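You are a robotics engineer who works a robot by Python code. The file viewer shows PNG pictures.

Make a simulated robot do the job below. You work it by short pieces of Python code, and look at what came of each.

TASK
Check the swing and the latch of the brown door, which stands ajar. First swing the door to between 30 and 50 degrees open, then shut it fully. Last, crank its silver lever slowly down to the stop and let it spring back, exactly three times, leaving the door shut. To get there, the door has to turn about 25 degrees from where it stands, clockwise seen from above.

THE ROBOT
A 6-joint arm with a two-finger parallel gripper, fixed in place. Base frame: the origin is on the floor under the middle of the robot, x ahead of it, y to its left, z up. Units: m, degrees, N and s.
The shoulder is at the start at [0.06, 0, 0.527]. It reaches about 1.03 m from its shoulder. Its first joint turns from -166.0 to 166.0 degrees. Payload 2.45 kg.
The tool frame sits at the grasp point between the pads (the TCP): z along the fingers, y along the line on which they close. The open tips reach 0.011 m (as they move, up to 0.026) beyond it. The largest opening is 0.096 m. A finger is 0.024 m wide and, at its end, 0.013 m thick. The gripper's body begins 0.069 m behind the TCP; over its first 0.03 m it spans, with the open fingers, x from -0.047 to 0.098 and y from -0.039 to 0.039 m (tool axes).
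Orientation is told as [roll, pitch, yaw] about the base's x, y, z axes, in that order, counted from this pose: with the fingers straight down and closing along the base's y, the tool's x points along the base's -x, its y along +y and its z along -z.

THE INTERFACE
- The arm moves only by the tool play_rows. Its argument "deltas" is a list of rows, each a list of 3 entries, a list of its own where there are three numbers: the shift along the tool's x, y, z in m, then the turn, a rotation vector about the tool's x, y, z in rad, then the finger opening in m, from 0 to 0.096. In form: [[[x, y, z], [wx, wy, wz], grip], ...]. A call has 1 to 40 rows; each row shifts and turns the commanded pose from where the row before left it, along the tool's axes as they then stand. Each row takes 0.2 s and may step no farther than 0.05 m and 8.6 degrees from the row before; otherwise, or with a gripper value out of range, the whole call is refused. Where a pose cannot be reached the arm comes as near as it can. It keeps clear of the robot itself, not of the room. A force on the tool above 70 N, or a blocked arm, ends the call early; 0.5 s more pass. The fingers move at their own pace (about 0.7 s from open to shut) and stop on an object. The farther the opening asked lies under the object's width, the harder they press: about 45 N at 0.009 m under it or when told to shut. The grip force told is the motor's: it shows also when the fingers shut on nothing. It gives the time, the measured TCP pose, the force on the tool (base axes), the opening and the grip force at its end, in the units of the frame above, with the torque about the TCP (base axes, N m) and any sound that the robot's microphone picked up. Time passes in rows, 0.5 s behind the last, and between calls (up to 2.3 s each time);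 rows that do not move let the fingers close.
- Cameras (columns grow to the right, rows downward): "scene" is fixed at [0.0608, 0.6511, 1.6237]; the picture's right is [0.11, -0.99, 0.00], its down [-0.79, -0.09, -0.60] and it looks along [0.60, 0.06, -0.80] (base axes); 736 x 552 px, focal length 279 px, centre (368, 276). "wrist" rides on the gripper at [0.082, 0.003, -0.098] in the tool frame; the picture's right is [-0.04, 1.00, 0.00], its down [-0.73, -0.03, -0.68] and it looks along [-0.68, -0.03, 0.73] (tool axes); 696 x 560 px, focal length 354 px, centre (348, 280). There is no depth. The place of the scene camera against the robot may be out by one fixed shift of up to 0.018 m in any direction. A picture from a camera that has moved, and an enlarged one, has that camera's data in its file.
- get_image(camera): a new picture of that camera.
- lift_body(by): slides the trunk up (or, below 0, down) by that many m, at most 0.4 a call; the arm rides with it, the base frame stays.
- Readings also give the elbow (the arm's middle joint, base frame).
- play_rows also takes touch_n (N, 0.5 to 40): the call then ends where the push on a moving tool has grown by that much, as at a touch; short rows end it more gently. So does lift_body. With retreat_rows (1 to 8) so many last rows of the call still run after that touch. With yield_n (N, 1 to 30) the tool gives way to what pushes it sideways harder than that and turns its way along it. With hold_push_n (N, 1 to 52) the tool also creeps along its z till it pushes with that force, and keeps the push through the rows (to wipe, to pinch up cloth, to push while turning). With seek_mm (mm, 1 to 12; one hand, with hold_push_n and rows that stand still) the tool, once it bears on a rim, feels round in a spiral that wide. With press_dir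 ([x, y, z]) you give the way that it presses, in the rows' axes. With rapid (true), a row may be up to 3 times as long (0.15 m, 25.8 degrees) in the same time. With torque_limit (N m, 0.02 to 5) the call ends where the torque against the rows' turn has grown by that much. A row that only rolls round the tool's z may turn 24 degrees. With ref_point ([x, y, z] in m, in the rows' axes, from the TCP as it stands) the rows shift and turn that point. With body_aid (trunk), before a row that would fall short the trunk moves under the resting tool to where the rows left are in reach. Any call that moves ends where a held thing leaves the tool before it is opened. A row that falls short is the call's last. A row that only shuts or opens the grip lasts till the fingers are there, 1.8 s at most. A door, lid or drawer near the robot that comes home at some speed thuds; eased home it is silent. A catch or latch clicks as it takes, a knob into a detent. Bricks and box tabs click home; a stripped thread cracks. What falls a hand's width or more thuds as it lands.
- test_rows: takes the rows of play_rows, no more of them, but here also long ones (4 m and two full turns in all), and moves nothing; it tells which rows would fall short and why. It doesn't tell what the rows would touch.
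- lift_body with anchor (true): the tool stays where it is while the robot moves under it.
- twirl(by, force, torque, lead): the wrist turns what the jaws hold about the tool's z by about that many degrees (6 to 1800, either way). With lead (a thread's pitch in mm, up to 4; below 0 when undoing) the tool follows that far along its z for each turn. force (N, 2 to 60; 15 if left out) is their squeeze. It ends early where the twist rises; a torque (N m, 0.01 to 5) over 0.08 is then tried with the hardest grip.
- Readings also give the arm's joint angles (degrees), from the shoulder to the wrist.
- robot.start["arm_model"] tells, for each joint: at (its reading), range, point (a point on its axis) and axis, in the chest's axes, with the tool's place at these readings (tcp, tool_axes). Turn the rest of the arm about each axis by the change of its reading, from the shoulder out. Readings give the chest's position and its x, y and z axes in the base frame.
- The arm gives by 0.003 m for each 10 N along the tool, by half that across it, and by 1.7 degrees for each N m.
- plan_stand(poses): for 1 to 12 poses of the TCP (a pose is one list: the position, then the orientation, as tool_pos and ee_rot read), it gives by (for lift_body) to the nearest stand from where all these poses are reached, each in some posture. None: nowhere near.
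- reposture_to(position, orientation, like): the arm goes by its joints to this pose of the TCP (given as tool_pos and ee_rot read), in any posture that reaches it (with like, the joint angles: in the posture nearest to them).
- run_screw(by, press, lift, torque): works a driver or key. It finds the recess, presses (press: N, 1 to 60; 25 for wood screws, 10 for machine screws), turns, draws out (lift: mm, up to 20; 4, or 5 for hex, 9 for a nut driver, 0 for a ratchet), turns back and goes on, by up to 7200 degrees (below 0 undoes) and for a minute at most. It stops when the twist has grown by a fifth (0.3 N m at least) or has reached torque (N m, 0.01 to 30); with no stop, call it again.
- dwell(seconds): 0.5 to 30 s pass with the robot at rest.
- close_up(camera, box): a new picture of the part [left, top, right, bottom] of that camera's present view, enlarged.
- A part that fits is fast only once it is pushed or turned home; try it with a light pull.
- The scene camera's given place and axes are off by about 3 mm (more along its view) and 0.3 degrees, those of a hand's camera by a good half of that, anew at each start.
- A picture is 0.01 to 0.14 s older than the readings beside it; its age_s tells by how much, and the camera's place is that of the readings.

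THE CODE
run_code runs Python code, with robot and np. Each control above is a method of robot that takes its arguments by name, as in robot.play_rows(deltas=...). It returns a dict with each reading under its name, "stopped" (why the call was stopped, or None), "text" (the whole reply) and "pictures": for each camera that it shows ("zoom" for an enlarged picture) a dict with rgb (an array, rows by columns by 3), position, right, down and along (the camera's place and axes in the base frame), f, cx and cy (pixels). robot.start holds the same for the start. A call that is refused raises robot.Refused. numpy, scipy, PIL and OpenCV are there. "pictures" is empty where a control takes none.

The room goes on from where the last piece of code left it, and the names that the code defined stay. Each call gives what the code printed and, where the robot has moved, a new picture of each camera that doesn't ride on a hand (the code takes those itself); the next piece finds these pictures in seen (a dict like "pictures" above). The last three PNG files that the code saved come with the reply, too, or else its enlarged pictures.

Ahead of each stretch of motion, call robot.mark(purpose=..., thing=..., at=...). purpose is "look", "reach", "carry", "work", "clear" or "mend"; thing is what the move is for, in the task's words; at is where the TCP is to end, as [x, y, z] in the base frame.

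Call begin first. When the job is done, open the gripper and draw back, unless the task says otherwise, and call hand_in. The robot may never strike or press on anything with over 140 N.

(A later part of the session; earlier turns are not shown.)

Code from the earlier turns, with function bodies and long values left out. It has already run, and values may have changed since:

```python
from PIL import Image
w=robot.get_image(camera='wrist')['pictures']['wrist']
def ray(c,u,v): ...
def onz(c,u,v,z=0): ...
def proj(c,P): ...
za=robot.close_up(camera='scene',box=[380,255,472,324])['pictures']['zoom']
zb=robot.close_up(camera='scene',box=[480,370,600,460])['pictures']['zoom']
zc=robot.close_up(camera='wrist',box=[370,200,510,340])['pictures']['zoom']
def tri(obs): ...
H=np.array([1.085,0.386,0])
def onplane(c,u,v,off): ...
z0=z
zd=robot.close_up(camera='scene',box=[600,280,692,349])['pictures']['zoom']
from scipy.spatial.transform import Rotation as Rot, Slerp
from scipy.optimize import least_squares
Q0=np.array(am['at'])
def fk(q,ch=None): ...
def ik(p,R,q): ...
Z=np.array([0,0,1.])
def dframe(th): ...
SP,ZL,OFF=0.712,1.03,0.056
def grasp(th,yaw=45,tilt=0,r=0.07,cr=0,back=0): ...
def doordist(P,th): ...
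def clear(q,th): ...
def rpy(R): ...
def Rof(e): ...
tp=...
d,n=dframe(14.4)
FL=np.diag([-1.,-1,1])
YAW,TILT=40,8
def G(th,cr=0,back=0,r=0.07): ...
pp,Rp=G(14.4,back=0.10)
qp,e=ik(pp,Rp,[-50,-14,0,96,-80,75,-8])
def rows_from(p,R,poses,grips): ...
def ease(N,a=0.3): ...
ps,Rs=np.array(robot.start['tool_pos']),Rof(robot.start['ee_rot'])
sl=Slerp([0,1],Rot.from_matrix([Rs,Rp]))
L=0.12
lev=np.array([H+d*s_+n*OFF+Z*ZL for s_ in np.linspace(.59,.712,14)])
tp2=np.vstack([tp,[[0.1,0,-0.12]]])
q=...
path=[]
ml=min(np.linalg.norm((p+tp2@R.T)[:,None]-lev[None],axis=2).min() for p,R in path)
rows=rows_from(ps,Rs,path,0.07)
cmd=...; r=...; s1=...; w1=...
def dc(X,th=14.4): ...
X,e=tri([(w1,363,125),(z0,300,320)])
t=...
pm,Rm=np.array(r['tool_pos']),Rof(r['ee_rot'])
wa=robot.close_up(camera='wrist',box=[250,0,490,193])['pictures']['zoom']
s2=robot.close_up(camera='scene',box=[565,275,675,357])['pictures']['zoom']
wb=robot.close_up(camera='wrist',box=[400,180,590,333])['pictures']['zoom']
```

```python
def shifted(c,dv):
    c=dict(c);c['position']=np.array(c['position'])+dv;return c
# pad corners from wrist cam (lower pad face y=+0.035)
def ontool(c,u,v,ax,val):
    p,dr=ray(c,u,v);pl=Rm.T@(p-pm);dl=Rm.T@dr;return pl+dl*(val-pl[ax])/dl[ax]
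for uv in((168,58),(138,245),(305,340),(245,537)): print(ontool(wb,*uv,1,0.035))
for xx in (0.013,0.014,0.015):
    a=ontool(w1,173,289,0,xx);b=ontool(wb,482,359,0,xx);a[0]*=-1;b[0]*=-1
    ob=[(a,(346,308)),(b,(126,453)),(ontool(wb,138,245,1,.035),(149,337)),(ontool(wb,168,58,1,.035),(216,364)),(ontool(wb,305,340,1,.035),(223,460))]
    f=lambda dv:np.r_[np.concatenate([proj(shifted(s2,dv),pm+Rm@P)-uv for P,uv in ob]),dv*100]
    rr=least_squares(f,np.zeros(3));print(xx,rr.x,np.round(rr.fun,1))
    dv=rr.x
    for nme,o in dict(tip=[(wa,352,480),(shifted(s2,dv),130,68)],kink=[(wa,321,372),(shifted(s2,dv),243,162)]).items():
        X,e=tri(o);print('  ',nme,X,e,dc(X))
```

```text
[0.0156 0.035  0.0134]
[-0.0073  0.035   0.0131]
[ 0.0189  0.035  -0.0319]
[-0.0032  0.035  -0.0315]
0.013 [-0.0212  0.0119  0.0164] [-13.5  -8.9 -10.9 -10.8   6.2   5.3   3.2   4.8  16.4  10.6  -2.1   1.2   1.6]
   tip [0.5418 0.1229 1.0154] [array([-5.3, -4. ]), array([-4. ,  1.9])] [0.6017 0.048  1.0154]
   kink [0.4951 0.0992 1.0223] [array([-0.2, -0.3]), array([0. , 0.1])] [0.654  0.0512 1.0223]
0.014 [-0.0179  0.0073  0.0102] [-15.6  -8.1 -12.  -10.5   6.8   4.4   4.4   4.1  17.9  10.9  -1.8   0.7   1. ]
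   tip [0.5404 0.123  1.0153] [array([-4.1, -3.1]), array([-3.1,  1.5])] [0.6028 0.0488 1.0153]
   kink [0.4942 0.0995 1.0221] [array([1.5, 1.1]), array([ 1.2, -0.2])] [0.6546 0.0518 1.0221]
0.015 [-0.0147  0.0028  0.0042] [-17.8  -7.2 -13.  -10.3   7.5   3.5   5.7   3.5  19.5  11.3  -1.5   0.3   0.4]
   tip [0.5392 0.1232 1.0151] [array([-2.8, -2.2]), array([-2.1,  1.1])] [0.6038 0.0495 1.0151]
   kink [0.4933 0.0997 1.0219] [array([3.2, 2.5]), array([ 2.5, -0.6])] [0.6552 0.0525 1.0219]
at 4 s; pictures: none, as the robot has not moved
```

```python
def adj(c,dv,rv):
    c=dict(c);M=Rot.from_rotvec(rv).as_matrix();c['position']=np.array(c['position'])+dv
    for k in('right','down','along'): c[k]=M@np.array(c[k])
    return c
def cams(x):
    S=lambda c:adj(c,x[0:3],x[3:6]);W=lambda c,R:adj(c,R@x[6:9],R@x[9:12]);return S,W
def res(x):
    S,W=cams(x);o=[x[0:3]/0.01,x[3:6]/0.004,x[6:9]/0.0015,x[9:12]/0.002]
    px,py,pz,hw,fy,tz=x[12:18];T=lambda P:pm+Rm@np.array(P)
    o+=[[(hw-0.012)/0.001,(fy-0.0355)/0.001]]
    o+=[(proj(W(w1,Rm),T([px,-py,pz]))-(173,289))/1,(proj(W(wb,Rm),T([px,py,pz]))-(482,359))/3,
        (proj(S(s2),T([-px,-py,pz]))-(346,308))/2,(proj(S(s2),T([-px,py,pz]))-(126,453))/2,
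        (proj(W(wb,Rm),T([hw,fy,tz]))-(168,58))/6,(proj(W(wb,Rm),T([-hw,fy,tz]))-(138,247))/6,
        (proj(W(w1,Rm),T([hw,-fy,tz]))-(255,203))/2,(proj(W(w1,Rm),T([-hw,-fy,tz]))-(267,251))/2,
        (proj(S(s2),T([-hw,fy,tz]))-(149,337))/3,(proj(S(s2),T([hw,fy,tz]))-(216,364))/3]
    for k,(a,b) in enumerate([((398,171),(306,440)),((378,244),(287,346)),((344,376),(245,182)),((279,342),(303,208))]):
        P=x[18+3*k:21+3*k];o+=[(proj(S(za),P)-a)/4,(proj(W(zc,Rs),P)-b)/4]
    o+=[[x[29]/0.001,(x[26]-.008)/.003,(x[18]-x[21])/.001,(x[19]-x[22])/.001]]
    o+=[(proj(W(w1,Rm),(x[18:21]+x[21:24])/2)-(671,205))/np.array([8,1])]
    P=x[30:33];o+=[(proj(S(zb),P)-(124,299))/3,(proj(W(w,Rs),P)-(251,-10))/2,[(P[2]-x[26])/.001]]
    P=x[33:36];o+=[(proj(W(wa,Rm),P)-(352,480))/4,(proj(S(s2),P)-(130,68))/3]
    return np.concatenate(o)
x0=np.r_[np.zeros(12),.015,.048,-.03,.012,.0355,.013,1.09,.39,.27,1.09,.39,.19,1.09,.385,.008,1.12,.44,0,.42,0,.008,.545,.124,1.015]
ba=least_squares(res,x0);print(ba.x[:18]);print(ba.x[18:].reshape(-1,3));print(np.round(ba.fun,1))
S,W=cams(ba.x)
for nme,o in dict(tip=[(W(wa,Rm),352,480),(S(s2),130,68)],kink=[(W(wa,Rm),321,372),(S(s2),243,162)]).items():
    X,e=tri(o);print('  ',nme,X,e,dc(X))
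zl=X[2]
print('bend',dc(onz(S(zd),200,318,zl)),'rose',dc(onz(S(zd),311,262,zl)),'neck',dc(onz(S(zd),270,286,zl)), 'bar',dc(onz(S(s2),300,218,zl)))
print('corner',dc(ba.x[30:33]),dc(ba.x[24:27]))
a=onz(S(zb),660,550);b=onz(S(za),0,86);print(np.degrees(np.arctan2(*(a-b)[1::-1]))+360)
a=onz(S(zb),334,238);b=onz(S(za),279,342);print(np.degrees(np.arctan2(*(a-b)[1::-1]))+360)
a=ba.x[30:33];b=ba.x[24:27];print(np.degrees(np.arctan2(*(a-b)[1::-1]))+360)
```

```text
[-0.0059 -0.0019 -0.0051 -0.0009  0.0004 -0.0008 -0.0011 -0.0004 -0.0001 -0.0005 -0.0003 -0.0009  0.0136  0.049  -0.0301  0.0118  0.0359  0.0174]
[[ 1.0891  0.3884  0.292 ]
 [ 1.089   0.3885  0.1994]
 [ 1.086   0.3844  0.0077]
 [ 1.1204  0.4378 -0.    ]
 [ 0.4122 -0.0081  0.0077]
 [ 0.5404  0.1248  1.015 ]]
[-0.6 -0.2 -0.5 -0.2  0.1 -0.2 -0.7 -0.3 -0.  -0.3 -0.2 -0.5 -0.2  0.4  0.1 -0.2 -0.   0.   0.4  0.5 -0.6 -0.   0.   0.4 -0.1 -0.3 -0.2  0.2 -0.1  0.7 -0.
 -0.8  0.4 -0.2  0.2  0.1  0.6  0.  -0.1 -0.2 -0.1  0.   0.   0.4  0.   0.4  0.1  0.1  0.1  0.1 -0.  -0.1  0.1 -0.1  0.9 -0.3  0.1 -0.1  0.2 -0.2 -0.  -0.3
 -0.2 -0.3  0.2]
   tip [0.5404 0.1247 1.015 ] [array([-1.2, -1. ]), array([-0.8,  0.5])] [0.6019 0.0502 1.015 ]
   kink [0.4953 0.1013 1.0217] [array([5.9, 4.7]), array([ 4.6, -1.3])] [0.6527 0.0529 1.0217]
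bend [0.7172 0.0544 1.0217] rose [0.7181 0.0059 1.0217] neck [0.7185 0.0251 1.0217] bar [0.6783 0.057  1.0217]
corner [0.7797 0.0006 0.0077] [-0.     -0.0019  0.0077]
224.916885472777
225.05324126727962
210.21862080133624
at 4 s; pictures: none, as the robot has not moved
```

```python
Pg=H+d*0.633+n*0.052+Z*1.0193; Pv=H+d*0.718+n*0.052+Z*1.0218
H=np.array([1.089,0.3885,0]);PHI0=225.0;TH0=14.8
gs,go,gz=dc(Pg,TH0);SP,OFF,ZL=dc(Pv,TH0);print(gs,go,gz,SP,OFF,ZL)
def G(th,cr=0,back=0,up=0):
    d,n=dframe(th);_,R=grasp(th,YAW,TILT,cr=cr+7.5);R=R@FL
    piv=H+d*SP+n*go+Z*ZL;C=Rot.from_rotvec(n*np.radians(cr)).as_matrix()
    return piv+C@(d*(gs-SP)+Z*(gz-ZL+up))-R[:,2]*back,R
def lerp(A,B,ts):
    sl=Slerp([0,1],Rot.from_matrix([A[1],B[1]]));return [(A[0]*(1-t)+B[0]*t,sl(min(t,1)).as_matrix()) for t in ts]
q=np.array(r['joint angles'])
for th in(TH0,30,36,38,40):
    q,e=ik(*G(th),q);print(th,np.round(q),clear(q,th))
path=lerp(cmd,G(TH0),ease(9))
rows=rows_from(*cmd,path,list(np.linspace(0.066,0.04,9)))
print(robot.test_rows(deltas=rows_from(*cmd,path+[G(t) for t in(20,25,30,35,38,30,22,14,8,4,2,0)]+[G(0,cr=c) for c in(15,30,45,60)],0.07))['text'])
robot.mark(purpose='reach',thing='silver lever',at=list(map(float,G(TH0)[0])))
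r=robot.play_rows(deltas=rows);print(r['text']);cmd=path[-1];print(cmd[0],rpy(cmd[1]))
w2=robot.get_image(camera='wrist')['pictures']['wrist'];Image.fromarray(w2['rgb']).save('w2.png')
s3=robot.close_up(camera='scene',box=[540,255,700,375])['pictures']['zoom'];Image.fromarray(s3['rgb']).save('s3.png')
```

```text
0.6379 0.0496 1.0193 0.7229 0.0493 1.0218
14.8 [-37. -13.   0.  91. -70.  61. -21.] [0.359 0.317 0.216]
30 [-61.   7.   0.  70. -81.  99. -13.] [0.256 0.182 0.153]
36 [-65.  20.   0.  52. -84. 109. -16.] [0.203 0.142 0.124]
38 [-66.  26.   0.  43. -86. 112. -20.] [0.183 0.128 0.115]
40 [-66.  34.   0.  29. -90. 114. -25.] [0.159 0.114 0.106]
every row is in reach
clock: 6.6
tool_pos: [0.5133, 0.1097, 1.0193]
ee_rot: [-79.2, 0.7, 69.7]
wrist_force: [-0.3, -0.5, 0.2]
moment: [0.02, 0.0, -0.01]
finger_gap: 0.0406
grasp_force: 0.0
joint angles: [-36.7, -13.4, 0.0, 91.2, -70.3, 61.3, -21.1]
elbow: [0.0123, -0.0344, 0.941]
joints allow a turn about the tool's z of: [190.0, -150.0]
trunk travel left (down, up): [-0.062, 0.088]
chest position: [0.0002, 0.0002, 0.5269]
chest axes: [[1.0, 0.0, 0.0], [0.0, 1.0, -0.0001], [0.0, 0.0001, 1.0]]
[0.5127 0.1105 1.0193] [-79.0698   0.6472  69.7367]
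at 7 s; pictures: scene, w2.png, s3.png
```

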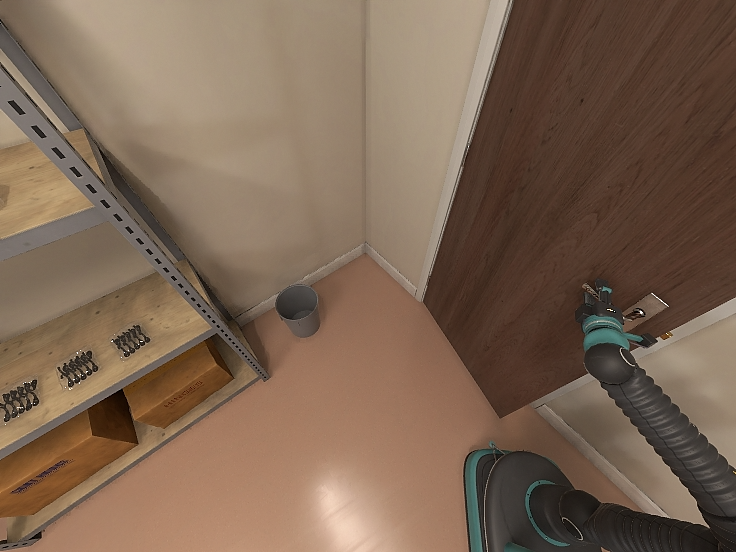

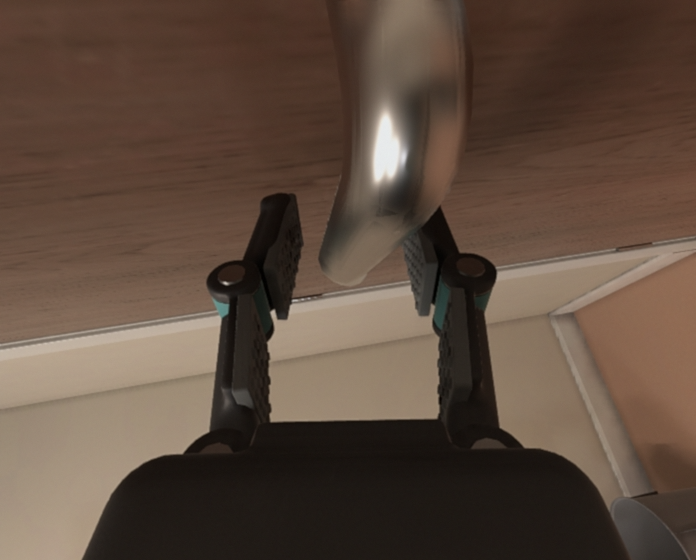

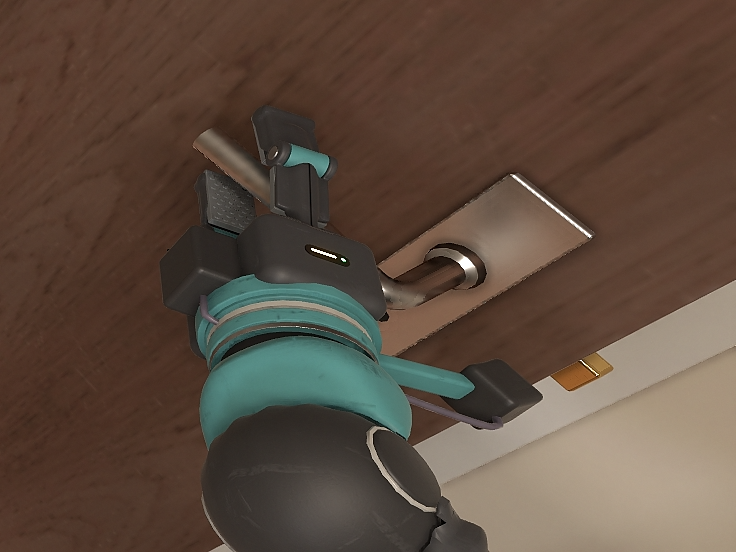

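```python
R2=Rof(r['ee_rot']);print(proj(W(w2,R2),[0.5404,0.1247,1.015]),proj(W(w2,R2),r['tool_pos']))
GR=0.007
r=robot.play_rows(deltas=[[[0,0,0],[0,0,0],GR]]);print(r['text'])
w3=robot.get_image(camera='wrist')['pictures']['wrist'];Image.fromarray(w3['rgb']).save('w3.png')
```

```text
[349.8233 270.9025] [347.3881 259.7944]
clock: 7.6
tool_pos: [0.5133, 0.1099, 1.0196]
ee_rot: [-79.0, 0.7, 69.7]
wrist_force: [-0.1, 0.1, 1.7]
mean force: [0.01, 0.02, 0.67]
moment: [-0.05, 0.04, 0.0]
finger_gap: 0.0152
grasp_force: 35.6
joint angles: [-36.7, -13.4, 0.0, 91.2, -70.2, 61.3, -21.2]
elbow: [0.0123, -0.0344, 0.941]
joints allow a turn about the tool's z of: [190.0, -150.0]
trunk travel left (down, up): [-0.062, 0.088]
chest position: [0.0002, 0.0002, 0.5269]
chest axes: [[1.0, 0.0, 0.0], [0.0, 1.0, -0.0001], [0.0, 0.0001, 1.0]]
at 8 s; pictures: scene, w3.png
```

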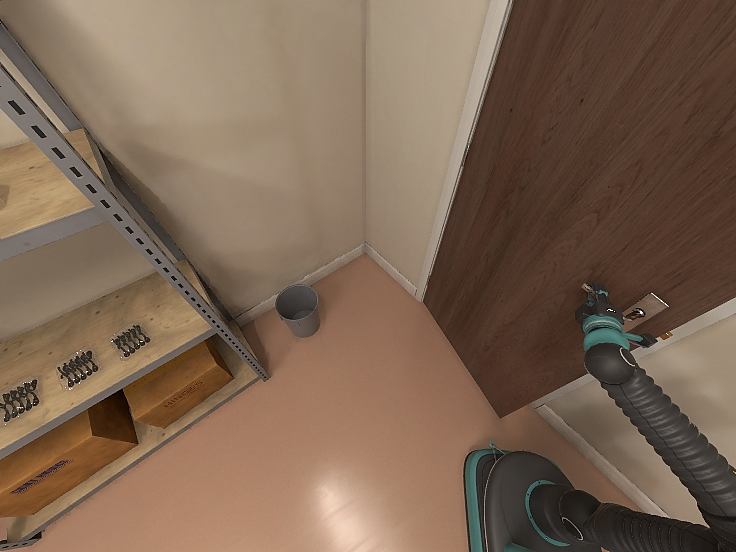

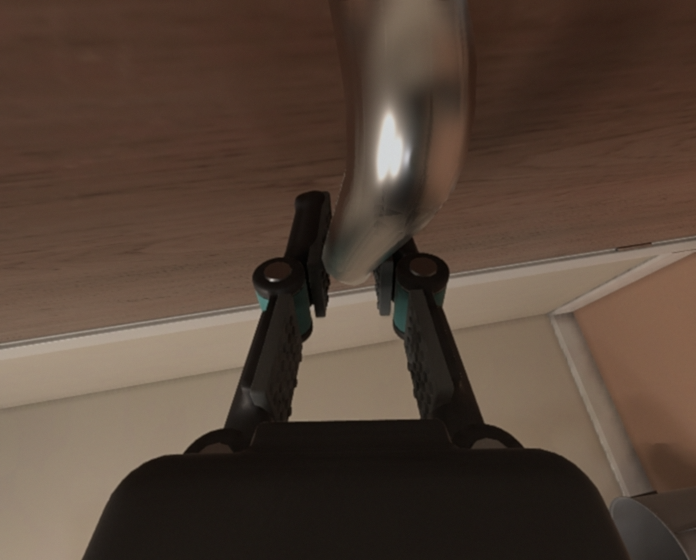

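```python
TH1=38.0
path=[G(TH0+(TH1-TH0)*t) for t in ease(22)]
rows=rows_from(*cmd,path,GR)
t=robot.test_rows(deltas=rows)['text'];print(t)
assert 'every row' in t
robot.mark(purpose='work',thing='brown door',at=list(map(float,path[-1][0])))
r=robot.play_rows(deltas=rows);print(r['text']);cmd=path[-1];print(cmd[0],rpy(cmd[1]))
w4=robot.get_image(camera='wrist')['pictures']['wrist'];Image.fromarray(w4['rgb']).save('w4.png')
s4=robot.close_up(camera='scene',box=[340,260,660,500])['pictures']['zoom'];Image.fromarray(s4['rgb']).save('s4.png')
```

```text
every row is in reach
clock: 12.3
tool_pos: [0.4499, 0.3592, 1.0181]
ee_rot: [-79.0, 0.5, 46.5]
wrist_force: [5.2, -0.1, 2.7]
moment: [-0.06, 0.08, 0.01]
finger_gap: 0.0152
grasp_force: 35.8
joint angles: [-65.5, 25.6, 0.0, 42.9, -86.3, 111.6, -19.4]
elbow: [0.15, 0.1971, 0.8838]
joints allow a turn about the tool's z of: [190.0, -150.0]
trunk travel left (down, up): [-0.062, 0.088]
chest position: [0.0003, 0.0003, 0.5269]
chest axes: [[1.0, 0.0, -0.0003], [0.0, 1.0, -0.0003], [0.0003, 0.0003, 1.0]]
[0.4498 0.36   1.0193] [-79.0698   0.6472  46.5367]
at 12 s; pictures: scene, w4.png, s4.png
```

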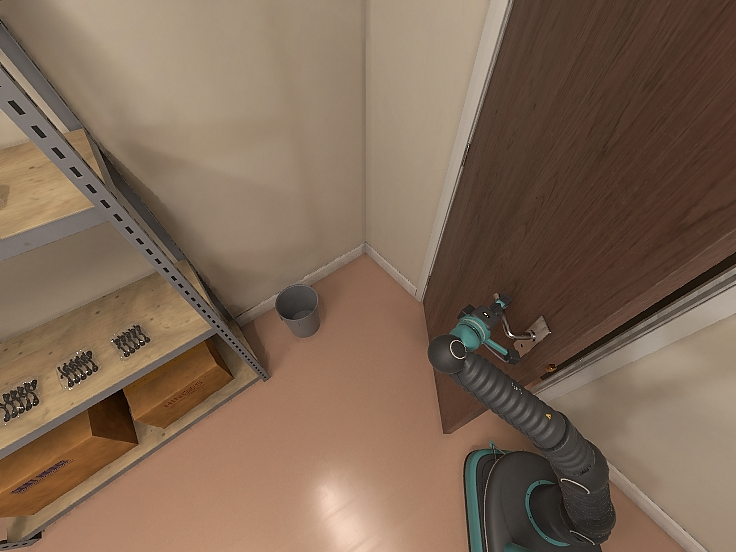

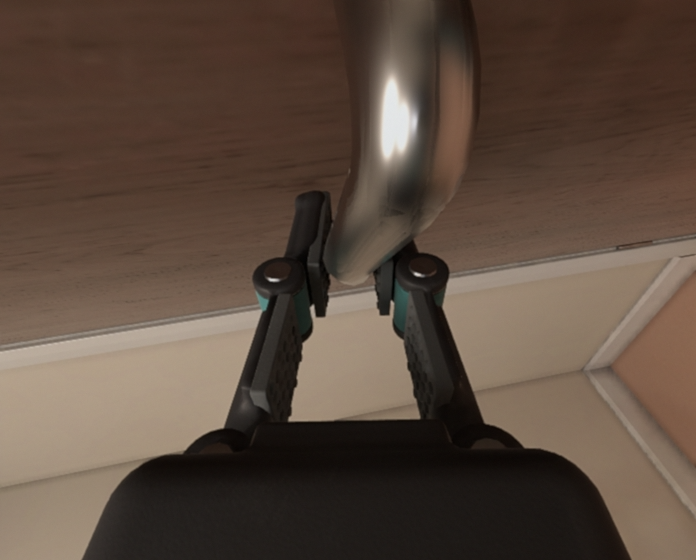

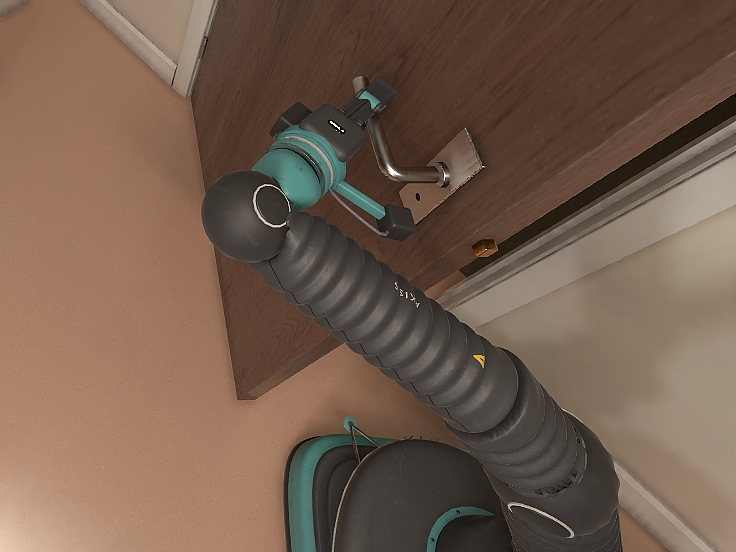

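```python
a=onz(S(s4),237,400,0.008);ang=PHI0-(np.degrees(np.arctan2(*(a-np.array([1.086,.3844,0]))[1::-1]))%360);print(a,ang)
assert 33<ang<47
print(robot.dwell(seconds=1.0)['mean force'])
TH2=2.5
path=[G(TH1+(TH2-TH1)*t) for t in ease(30,0.35)]
rows=rows_from(*cmd,path,GR)
t=robot.test_rows(deltas=rows)['text'];print(t)
assert 'every row' in t
robot.mark(purpose='work',thing='brown door',at=list(map(float,G(0)[0])))
r=robot.play_rows(deltas=rows);print(r['text']);cmd=path[-1];print(cmd[0],rpy(cmd[1]))
w5=robot.get_image(camera='wrist')['pictures']['wrist'];Image.fromarray(w5['rgb']).save('w5.png')
s5=robot.close_up(camera='scene',box=[480,220,736,412])['pictures']['zoom'];Image.fromarray(s5['rgb']).save('s5.png')
```

```text
[0.3098 0.2928 0.008 ] 38.269813449501214
[4.62, -0.08, 2.12]
every row is in reach
clock: 19.7
tool_pos: [0.5845, -0.009, 1.0203]
ee_rot: [-79.2, 0.5, 82.1]
wrist_force: [-0.4, -0.1, 1.3]
moment: [0.04, 0.01, 0.07]
finger_gap: 0.0152
grasp_force: 35.4
joint angles: [-4.0, -13.4, 0.0, 91.1, -27.6, 26.0, -63.0]
elbow: [0.0039, -0.0043, 0.9408]
joints allow a turn about the tool's z of: [230.0, -110.0]
trunk travel left (down, up): [-0.062, 0.088]
chest position: [0.0002, 0.0002, 0.5269]
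chest axes: [[1.0, 0.0, 0.0], [0.0, 1.0, -0.0001], [0.0, 0.0001, 1.0]]
[ 0.5852 -0.0059  1.0193] [-79.0698   0.6472  82.0367]
at 20 s; pictures: scene, w5.png, s5.png
```

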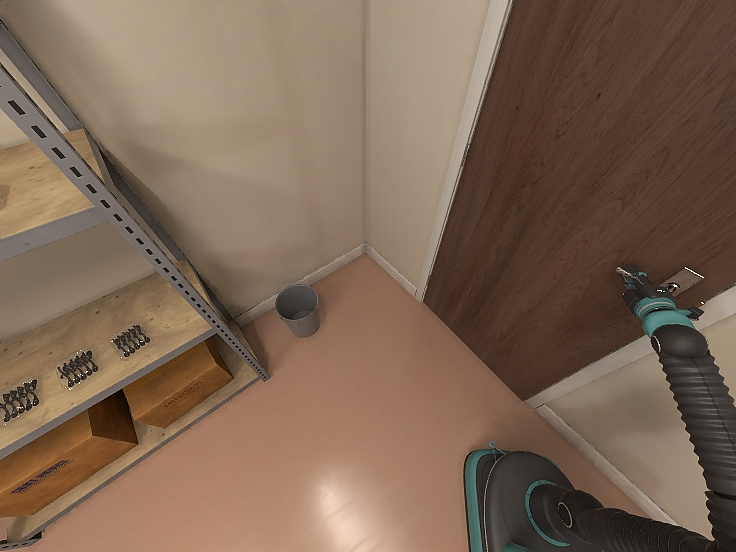

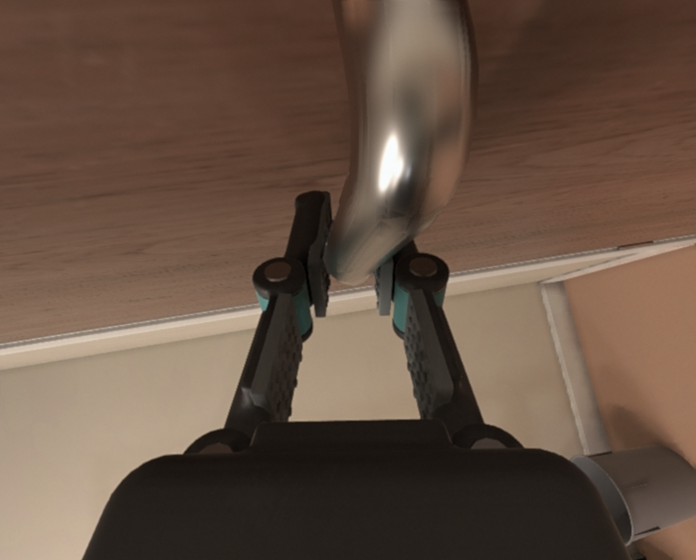

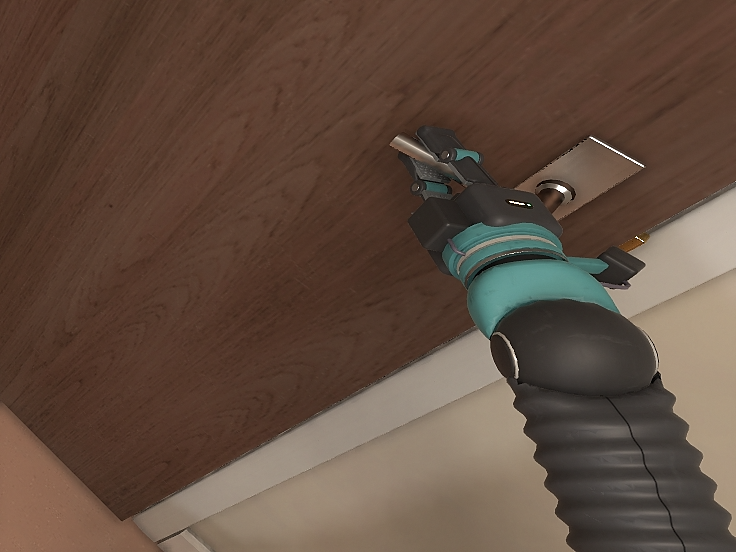

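```python
def meas(r): return np.array(r['tool_pos']),Rof(r['ee_rot'])
def thof(p):
    v=p-H;return PHI0-(np.degrees(np.arctan2(v[1],v[0]))%360)-np.degrees(np.arcsin(go/np.hypot(*v[:2])))
def rep(r):
    d,n=dframe(0);F=np.array(r.get('mean force',r['wrist_force']))
    print('>> th',round(thof(np.array(r['tool_pos'])),2),'pos',dc(np.array(r['tool_pos']),0),'F d,n,z',np.round([F@d,F@n,F[2]],1),r['stopped'])
path=[G(t) for t in np.linspace(TH2,-0.6,14)[1:]]
r=robot.play_rows(deltas=rows_from(*cmd,path,GR),touch_n=22);print(r['text']);rep(r)
cmd=path[-1] if not r['stopped'] else meas(r)
w6=robot.get_image(camera='wrist')['pictures']['wrist'];Image.fromarray(w6['rgb']).save('w6.png')
s6=robot.close_up(camera='scene',box=[480,220,736,412])['pictures']['zoom'];Image.fromarray(s6['rgb']).save('s6.png')
```

```text
clock: 22.3
tool_pos: [0.593, -0.0195, 1.0196]
ee_rot: [-79.2, 0.5, 84.5]
wrist_force: [-5.0, 8.7, 0.7]
moment: [-0.01, 0.11, 0.08]
finger_gap: 0.0152
grasp_force: 35.4
joint angles: [-0.2, -12.5, 0.0, 90.3, -13.8, 23.7, -76.6]
elbow: [0.009, -0.0016, 0.9404]
joints allow a turn about the tool's z of: [250.0, -90.0]
trunk travel left (down, up): [-0.062, 0.088]
chest position: [0.0002, 0.0004, 0.5269]
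chest axes: [[1.0, -0.0007, 0.0003], [0.0007, 1.0, -0.0007], [-0.0003, 0.0007, 1.0]]
stopped in row 11: the force on the tool changed by as much as was asked; the commanded pose now lies on the row's line, as far along as the tool got
>> th 1.13 pos [0.6392 0.0622 1.0196] F d,n,z [-2.6  9.7  0.7] stopped in row 11: the force on the tool changed by as much as was asked; the commanded pose now lies on the row's line, as far along as the tool got
at 22 s; pictures: scene, w6.png, s6.png
```

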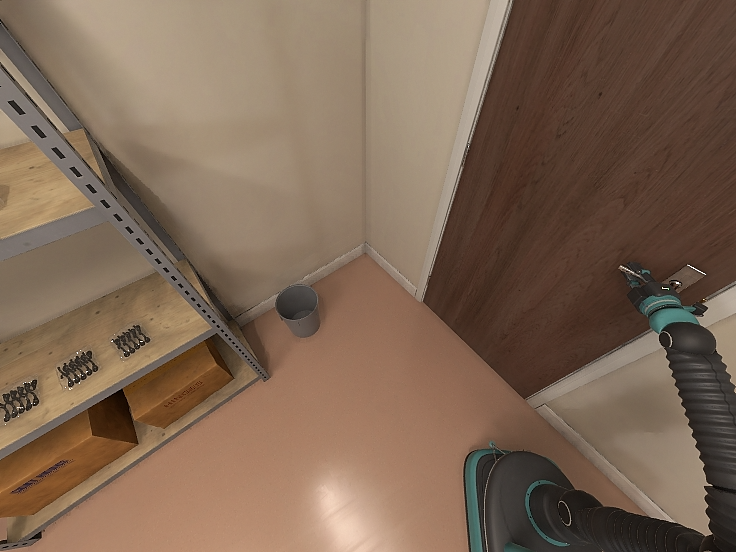

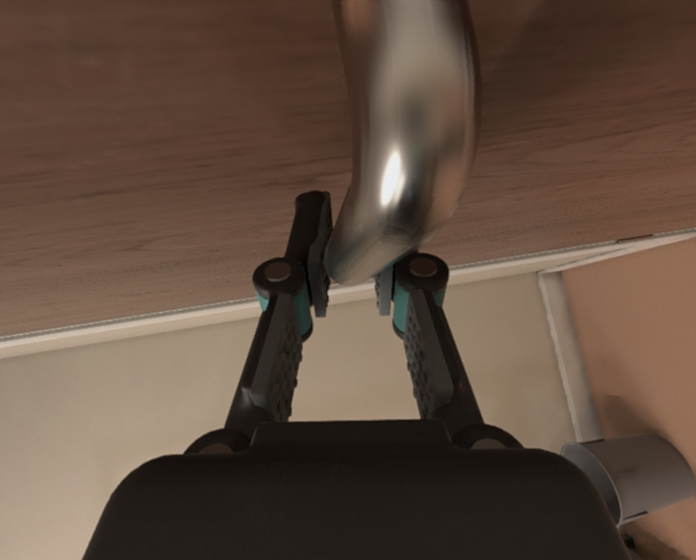

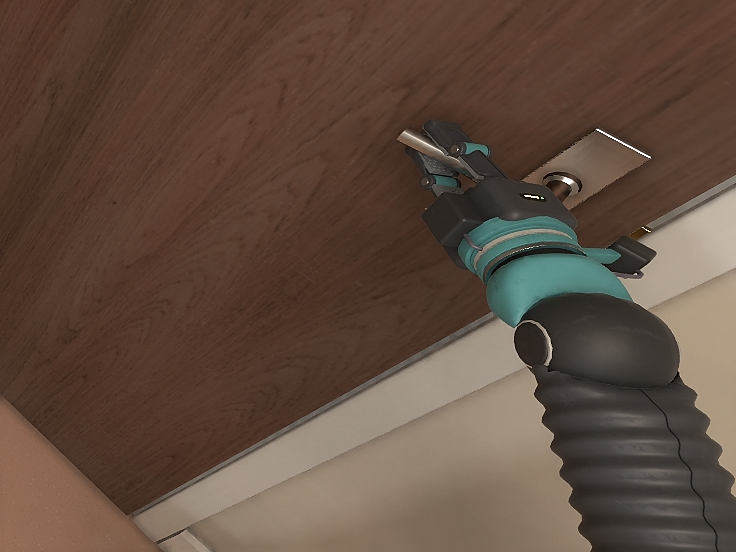

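```python
s7=robot.close_up(camera='scene',box=[644,262,736,331])['pictures']['zoom'];Image.fromarray(s7['rgb']).save('s7.png')
s8=robot.close_up(camera='scene',box=[490,360,582,429])['pictures']['zoom'];Image.fromarray(s8['rgb']).save('s8.png')
```

```text
at 22 s; pictures: s7.png, s8.png
```

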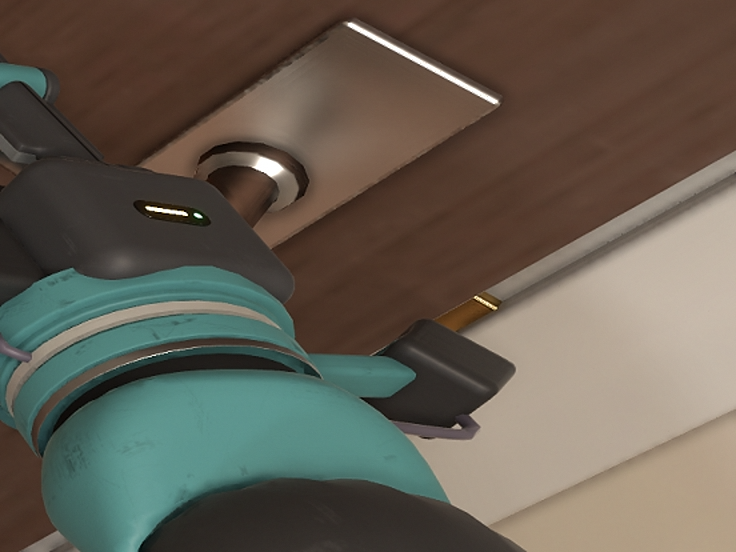

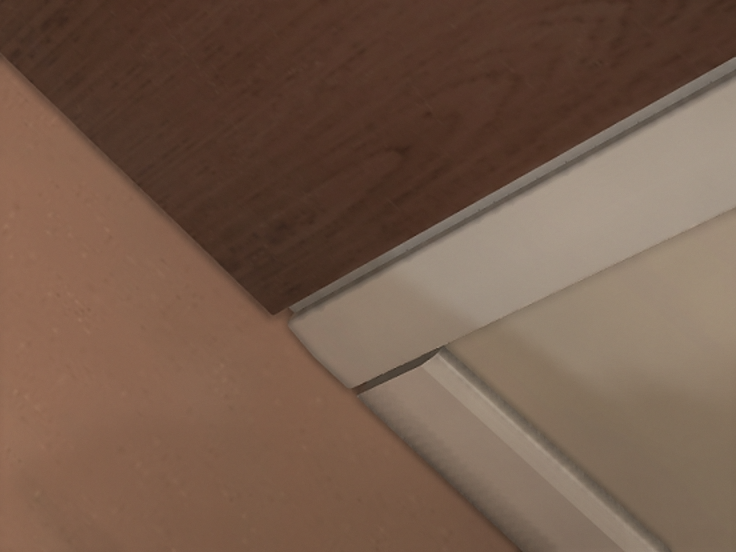

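```python
GR=0.0
d0,n0=dframe(0)
cmd=G(1.05)
path=[(G(t)[0],G(max(t,0))[1]) for t in np.linspace(1.05,-1.0,11)[1:]]
r=robot.play_rows(deltas=rows_from(*cmd,path,GR),touch_n=36);print(r['text']);rep(r)
cmd=path[-1] if not r['stopped'] else meas(r)
w6=robot.get_image(camera='wrist')['pictures']['wrist'];Image.fromarray(w6['rgb']).save('w6.png')
s9=robot.close_up(camera='scene',box=[644,262,736,331])['pictures']['zoom'];Image.fromarray(s9['rgb']).save('s7.png')
s10=robot.close_up(camera='scene',box=[490,360,582,429])['pictures']['zoom'];Image.fromarray(s10['rgb']).save('s8.png')
```

```text
clock: 25.3
tool_pos: [0.6087, -0.0396, 1.0174]
ee_rot: [-78.8, 0.9, 85.3]
wrist_force: [-2.0, -3.1, -0.2]
moment: [-0.28, -0.13, -0.28]
finger_gap: 0.0059
grasp_force: 43.3
joint angles: [3.3, -10.3, 0.0, 88.7, -3.6, 22.7, -87.3]
elbow: [0.025, 0.002, 0.9461]
joints allow a turn about the tool's z of: [260.0, -80.0]
trunk travel left (down, up): [-0.062, 0.088]
chest position: [0.0004, 0.0001, 0.5268]
chest axes: [[1.0, -0.003, -0.0002], [0.003, 1.0, 0.0002], [0.0002, -0.0002, 1.0]]
>> th -1.13 pos [0.6423 0.0369 1.0174] F d,n,z [ 3.6 -0.8 -0.2] None
at 25 s; pictures: scene, w6.png, s7.png, s8.png
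```

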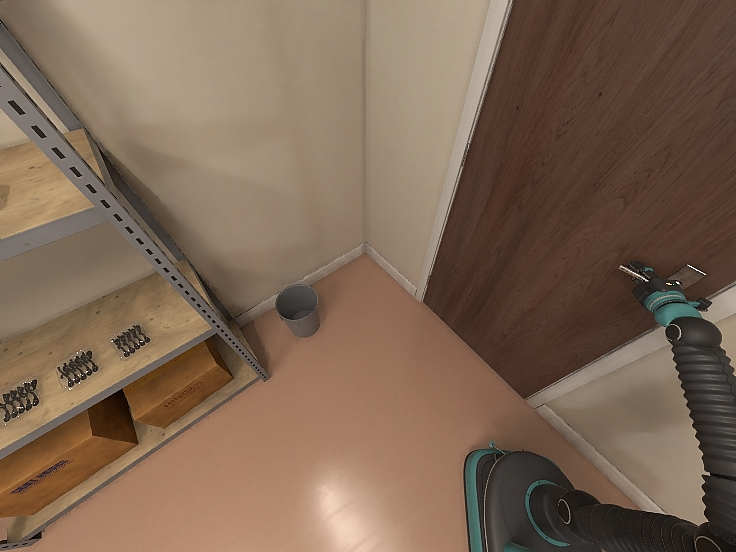

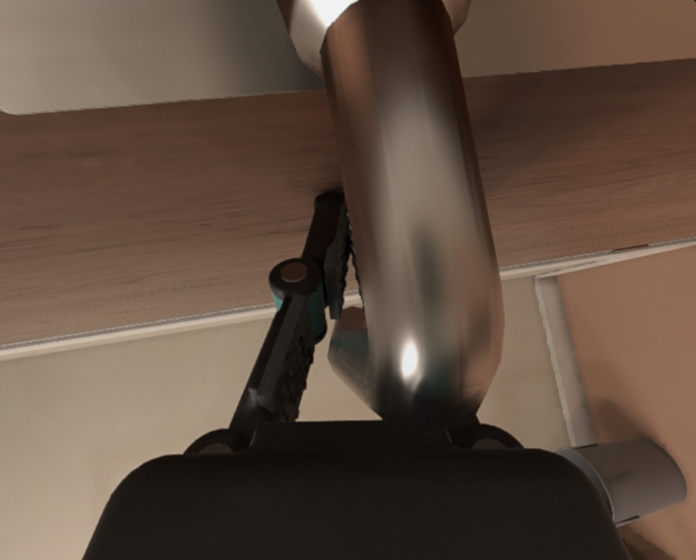

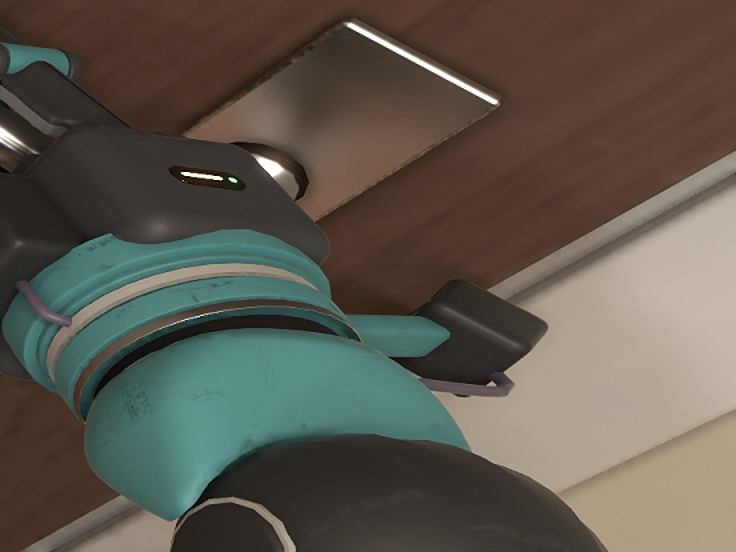

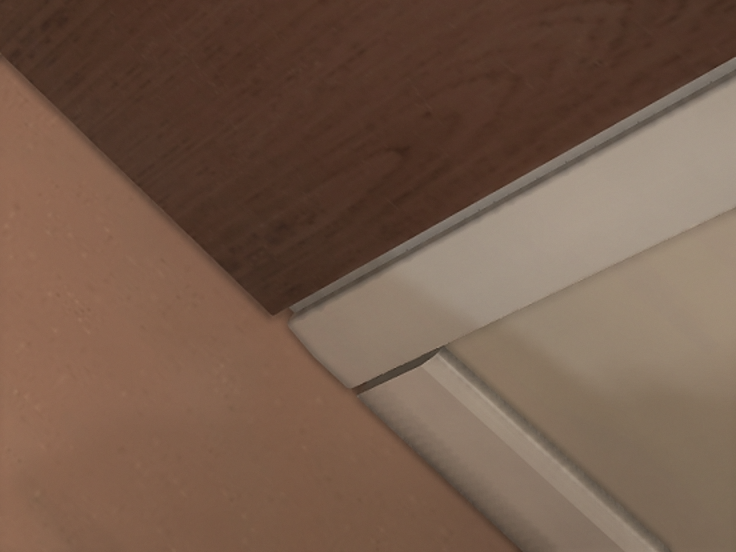

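```python
print('door corner',dc(onz(S(s10),272,316,.008),0),'jamb',dc(onz(S(s10),290,309),0),dc(onz(S(s10),294,314),0),'casing',dc(onz(S(s10),289,324),0),dc(onz(S(s10),353,388),0))
print('hinge side',dc(onz(S(za),344,376,.008),0),dc(onz(S(za),340,377),0),dc(onz(S(za),336,374),0),dc(onz(S(za),325,378),0))
import cv2
def crop(c,box,k): 
    a=c['rgb'][box[1]:box[3],box[0]:box[2]].astype(float);a=255*(a/255)**0.7
    return cv2.resize(a.astype(np.uint8),None,fx=k,fy=k,interpolation=cv2.INTER_CUBIC)
Image.fromarray(crop(s4,[440,200,560,290],7)).save('a.png')
Image.fromarray(crop(s5,[590,200,710,290],7)).save('b.png')
Image.fromarray(crop(zd,[450,380,610,500],5)).save('c.png')
for zt in(1.030,1.033,1.036):
    print(zt,[dc(onz(S(zd),*uv,zt),TH0) for uv in((527,426),(562,453),(587,441),(558,412))],[dc(onz(S(s7),*uv,zt),1.3) for uv in((475,297),(497,308),(503,301),(487,289))])
```

```text
door corner [0.7835 0.0182 0.008 ] jamb [0.7898 0.0002 0.    ] [0.7934 0.0009 0.    ] casing [0.7948 0.0093 0.    ] [0.8443 0.0119 0.    ]
hinge side [ 0.0043 -0.0016  0.008 ] [ 0.0002 -0.0028  0.    ] [-0.0041 -0.0023  0.    ] [-0.0071  0.0078  0.    ]
1.03 [array([0.7847, 0.0076, 1.03  ]), array([0.7941, 0.0068, 1.03  ]), array([ 0.7947, -0.0034,  1.03  ]), array([ 0.7855, -0.0049,  1.03  ])] [array([0.7814, 0.0132, 1.03  ]), array([0.7869, 0.0126, 1.03  ]), array([0.7872, 0.008 , 1.03  ]), array([0.7826, 0.0067, 1.03  ])]
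1.033 [array([0.7846, 0.0114, 1.033 ]), array([0.794 , 0.0106, 1.033 ]), array([0.7945, 0.0004, 1.033 ]), array([ 0.7853, -0.0011,  1.033 ])] [array([0.7803, 0.0177, 1.033 ]), array([0.7858, 0.0171, 1.033 ]), array([0.7861, 0.0126, 1.033 ]), array([0.7815, 0.0113, 1.033 ])]
1.036 [array([0.7844, 0.0151, 1.036 ]), array([0.7938, 0.0144, 1.036 ]), array([0.7943, 0.0043, 1.036 ]), array([0.7852, 0.0028, 1.036 ])] [array([0.7792, 0.0223, 1.036 ]), array([0.7847, 0.0216, 1.036 ]), array([0.785 , 0.0172, 1.036 ]), array([0.7804, 0.0159, 1.036 ])]
at 25 s; pictures: a.png, b.png, c.png
```

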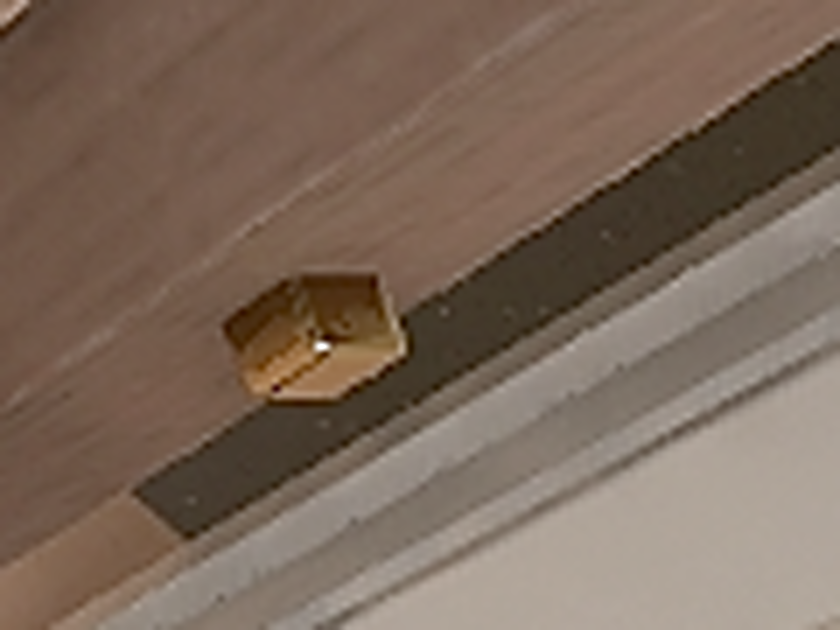

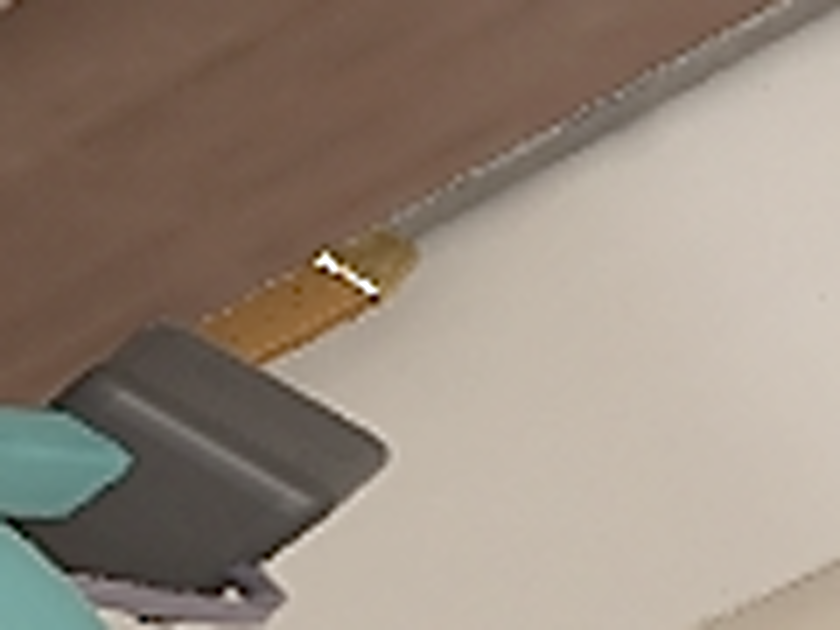

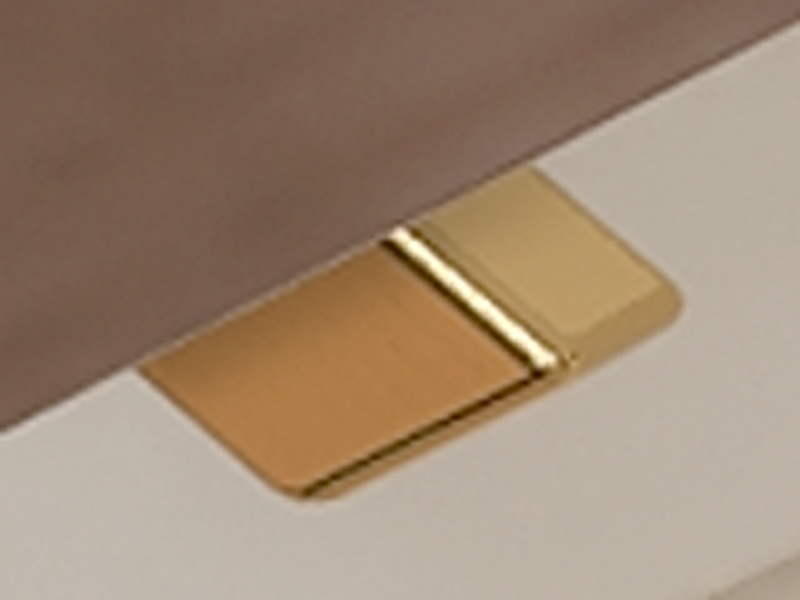

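```python
def DP(th,v):
    d,n=dframe(th);return H+d*v[0]+n*v[1]+Z*v[2]
# plate corners give the door angle of each picture; bolt corners in the door's frame
def res2(x):
    TL,TR,B1,B2=x[0:3],x[3:6],x[6:9],x[9:12];t4,t5,t7=x[12:15]
    o=[]
    for c,th,items in ((zd,TH0,((TL,(412,103)),(TR,(552,212)),(B1,(564,453)),(B2,(587,441)))),
                       (s4,t4,((TL,(467,128)),(TR,(485,167)),(B1,(440+322/7,200+344/7)),(B2,(440+408/7,200+346/7)))),
                       (s5,t5,((TL,(590,136)),(TR,(645,166)),(B1,(590+380/7,200+297/7)))),
                       (s7,t7,((TL,(347,22)),(TR,(500,102))))):
        for P,uv in items:o.append(proj(S(c),DP(th,P))-uv)
    o.append([(t4-38)*10,(TL[1]-TR[1])*2000])
    return np.concatenate(o)
b2=least_squares(res2,np.r_[.7,0,1.08,.74,0,1.08,.795,-.012,1.02,.795,-.024,1.02,38,2.3,1.3]);print(b2.x,np.round(b2.fun,1))
print('bolt corner if not retracted',proj(S(s7),DP(b2.x[14],b2.x[6:9])),'retracted 3mm',proj(S(s7),DP(b2.x[14],b2.x[6:9]-[.003,0,0])))
print('bolt in frame',dc(DP(b2.x[14],b2.x[6:9]),0),dc(DP(b2.x[14],b2.x[9:12]),0))
Image.fromarray(crop(s7,[430,260,550,350],7)).save('a.png')
```

```text
[ 0.7032 -0.      1.0804  0.7432 -0.0001  1.0806  0.7952 -0.0167  1.0116  0.7956 -0.0275  1.0111 37.8595  2.5824  1.3895] [ 0.2 -0.4 -0.2 -0.8 -0.7 -0.3  0.1 -0.4 -0.2  1.2 -0.5  1.   0.4  1.1 -0.6  1.2 -0.4  0.5 -0.3  0.3  1.6 -0.1 -0.1 -0.1  0.4  0.3 -1.4  0.2]
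bolt corner if not retracted [502.6185 310.7682] retracted 3mm [491.4772 304.4393]
bolt in frame [0.7953 0.0026 1.0116] [ 0.796  -0.0082  1.0111]
at 25 s; pictures: a.png
```

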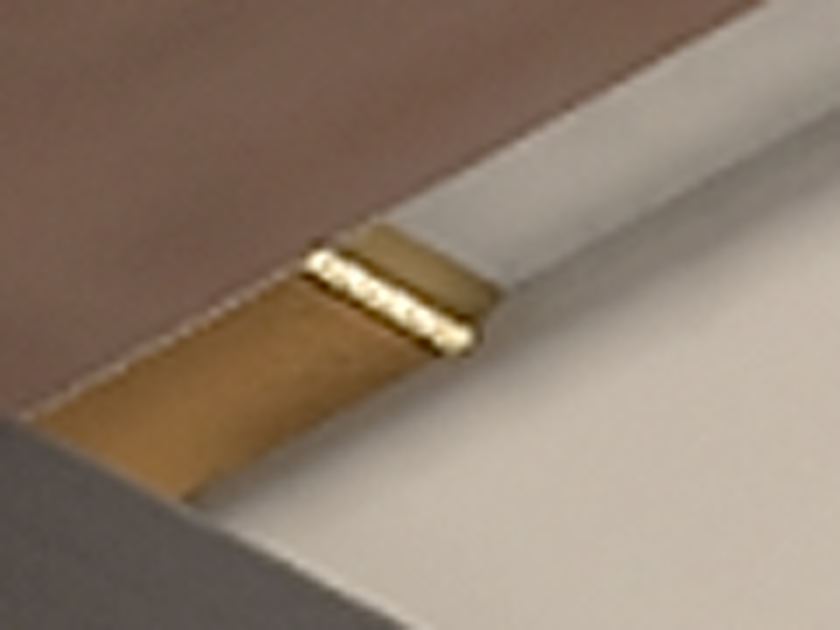

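```python
pm_,Rm_=meas(r)
robot.mark(purpose='work',thing='brown door',at=list(map(float,pm_-n0*0.017)))
step=list(map(float,cmd[1].T@(-n0*0.002)))
r=robot.play_rows(deltas=[[step,[0,0,0],GR]]*16,touch_n=40);print(r['text']);rep(r)
w6=robot.get_image(camera='wrist')['pictures']['wrist'];Image.fromarray(w6['rgb']).save('w6.png')
s9=robot.close_up(camera='scene',box=[644,255,736,324])['pictures']['zoom'];Image.fromarray(s9['rgb']).save('s7.png')
s10=robot.close_up(camera='scene',box=[490,360,582,429])['pictures']['zoom'];Image.fromarray(s10['rgb']).save('s8.png')
```

```text
clock: 27.4
tool_pos: [0.6101, -0.0404, 1.0165]
ee_rot: [-80.1, 0.6, 84.5]
wrist_force: [-9.1, 10.6, 1.0]
moment: [-0.11, -0.4, 1.98]
finger_gap: 0.0
grasp_force: 39.7
joint angles: [3.3, -10.5, 0.0, 89.5, -6.2, 21.1, -84.4]
elbow: [0.0219, 0.0031, 0.9418]
joints allow a turn about the tool's z of: [260.0, -80.0]
trunk travel left (down, up): [-0.062, 0.088]
chest position: [0.0002, 0.0004, 0.5269]
chest axes: [[1.0, -0.0018, 0.0004], [0.0018, 1.0, -0.0007], [-0.0004, 0.0007, 1.0]]
stopped in row 8: the force on the tool changed by as much as was asked; the commanded pose now lies on the row's line, as far along as the tool got
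>> th -1.27 pos [0.6419 0.0354 1.0165] F d,n,z [-1.1 13.9  1. ] stopped in row 8: the force on the tool changed by as much as was asked; the commanded pose now lies on the row's line, as far along as the tool got
at 27 s; pictures: scene, w6.png, s7.png, s8.png
```

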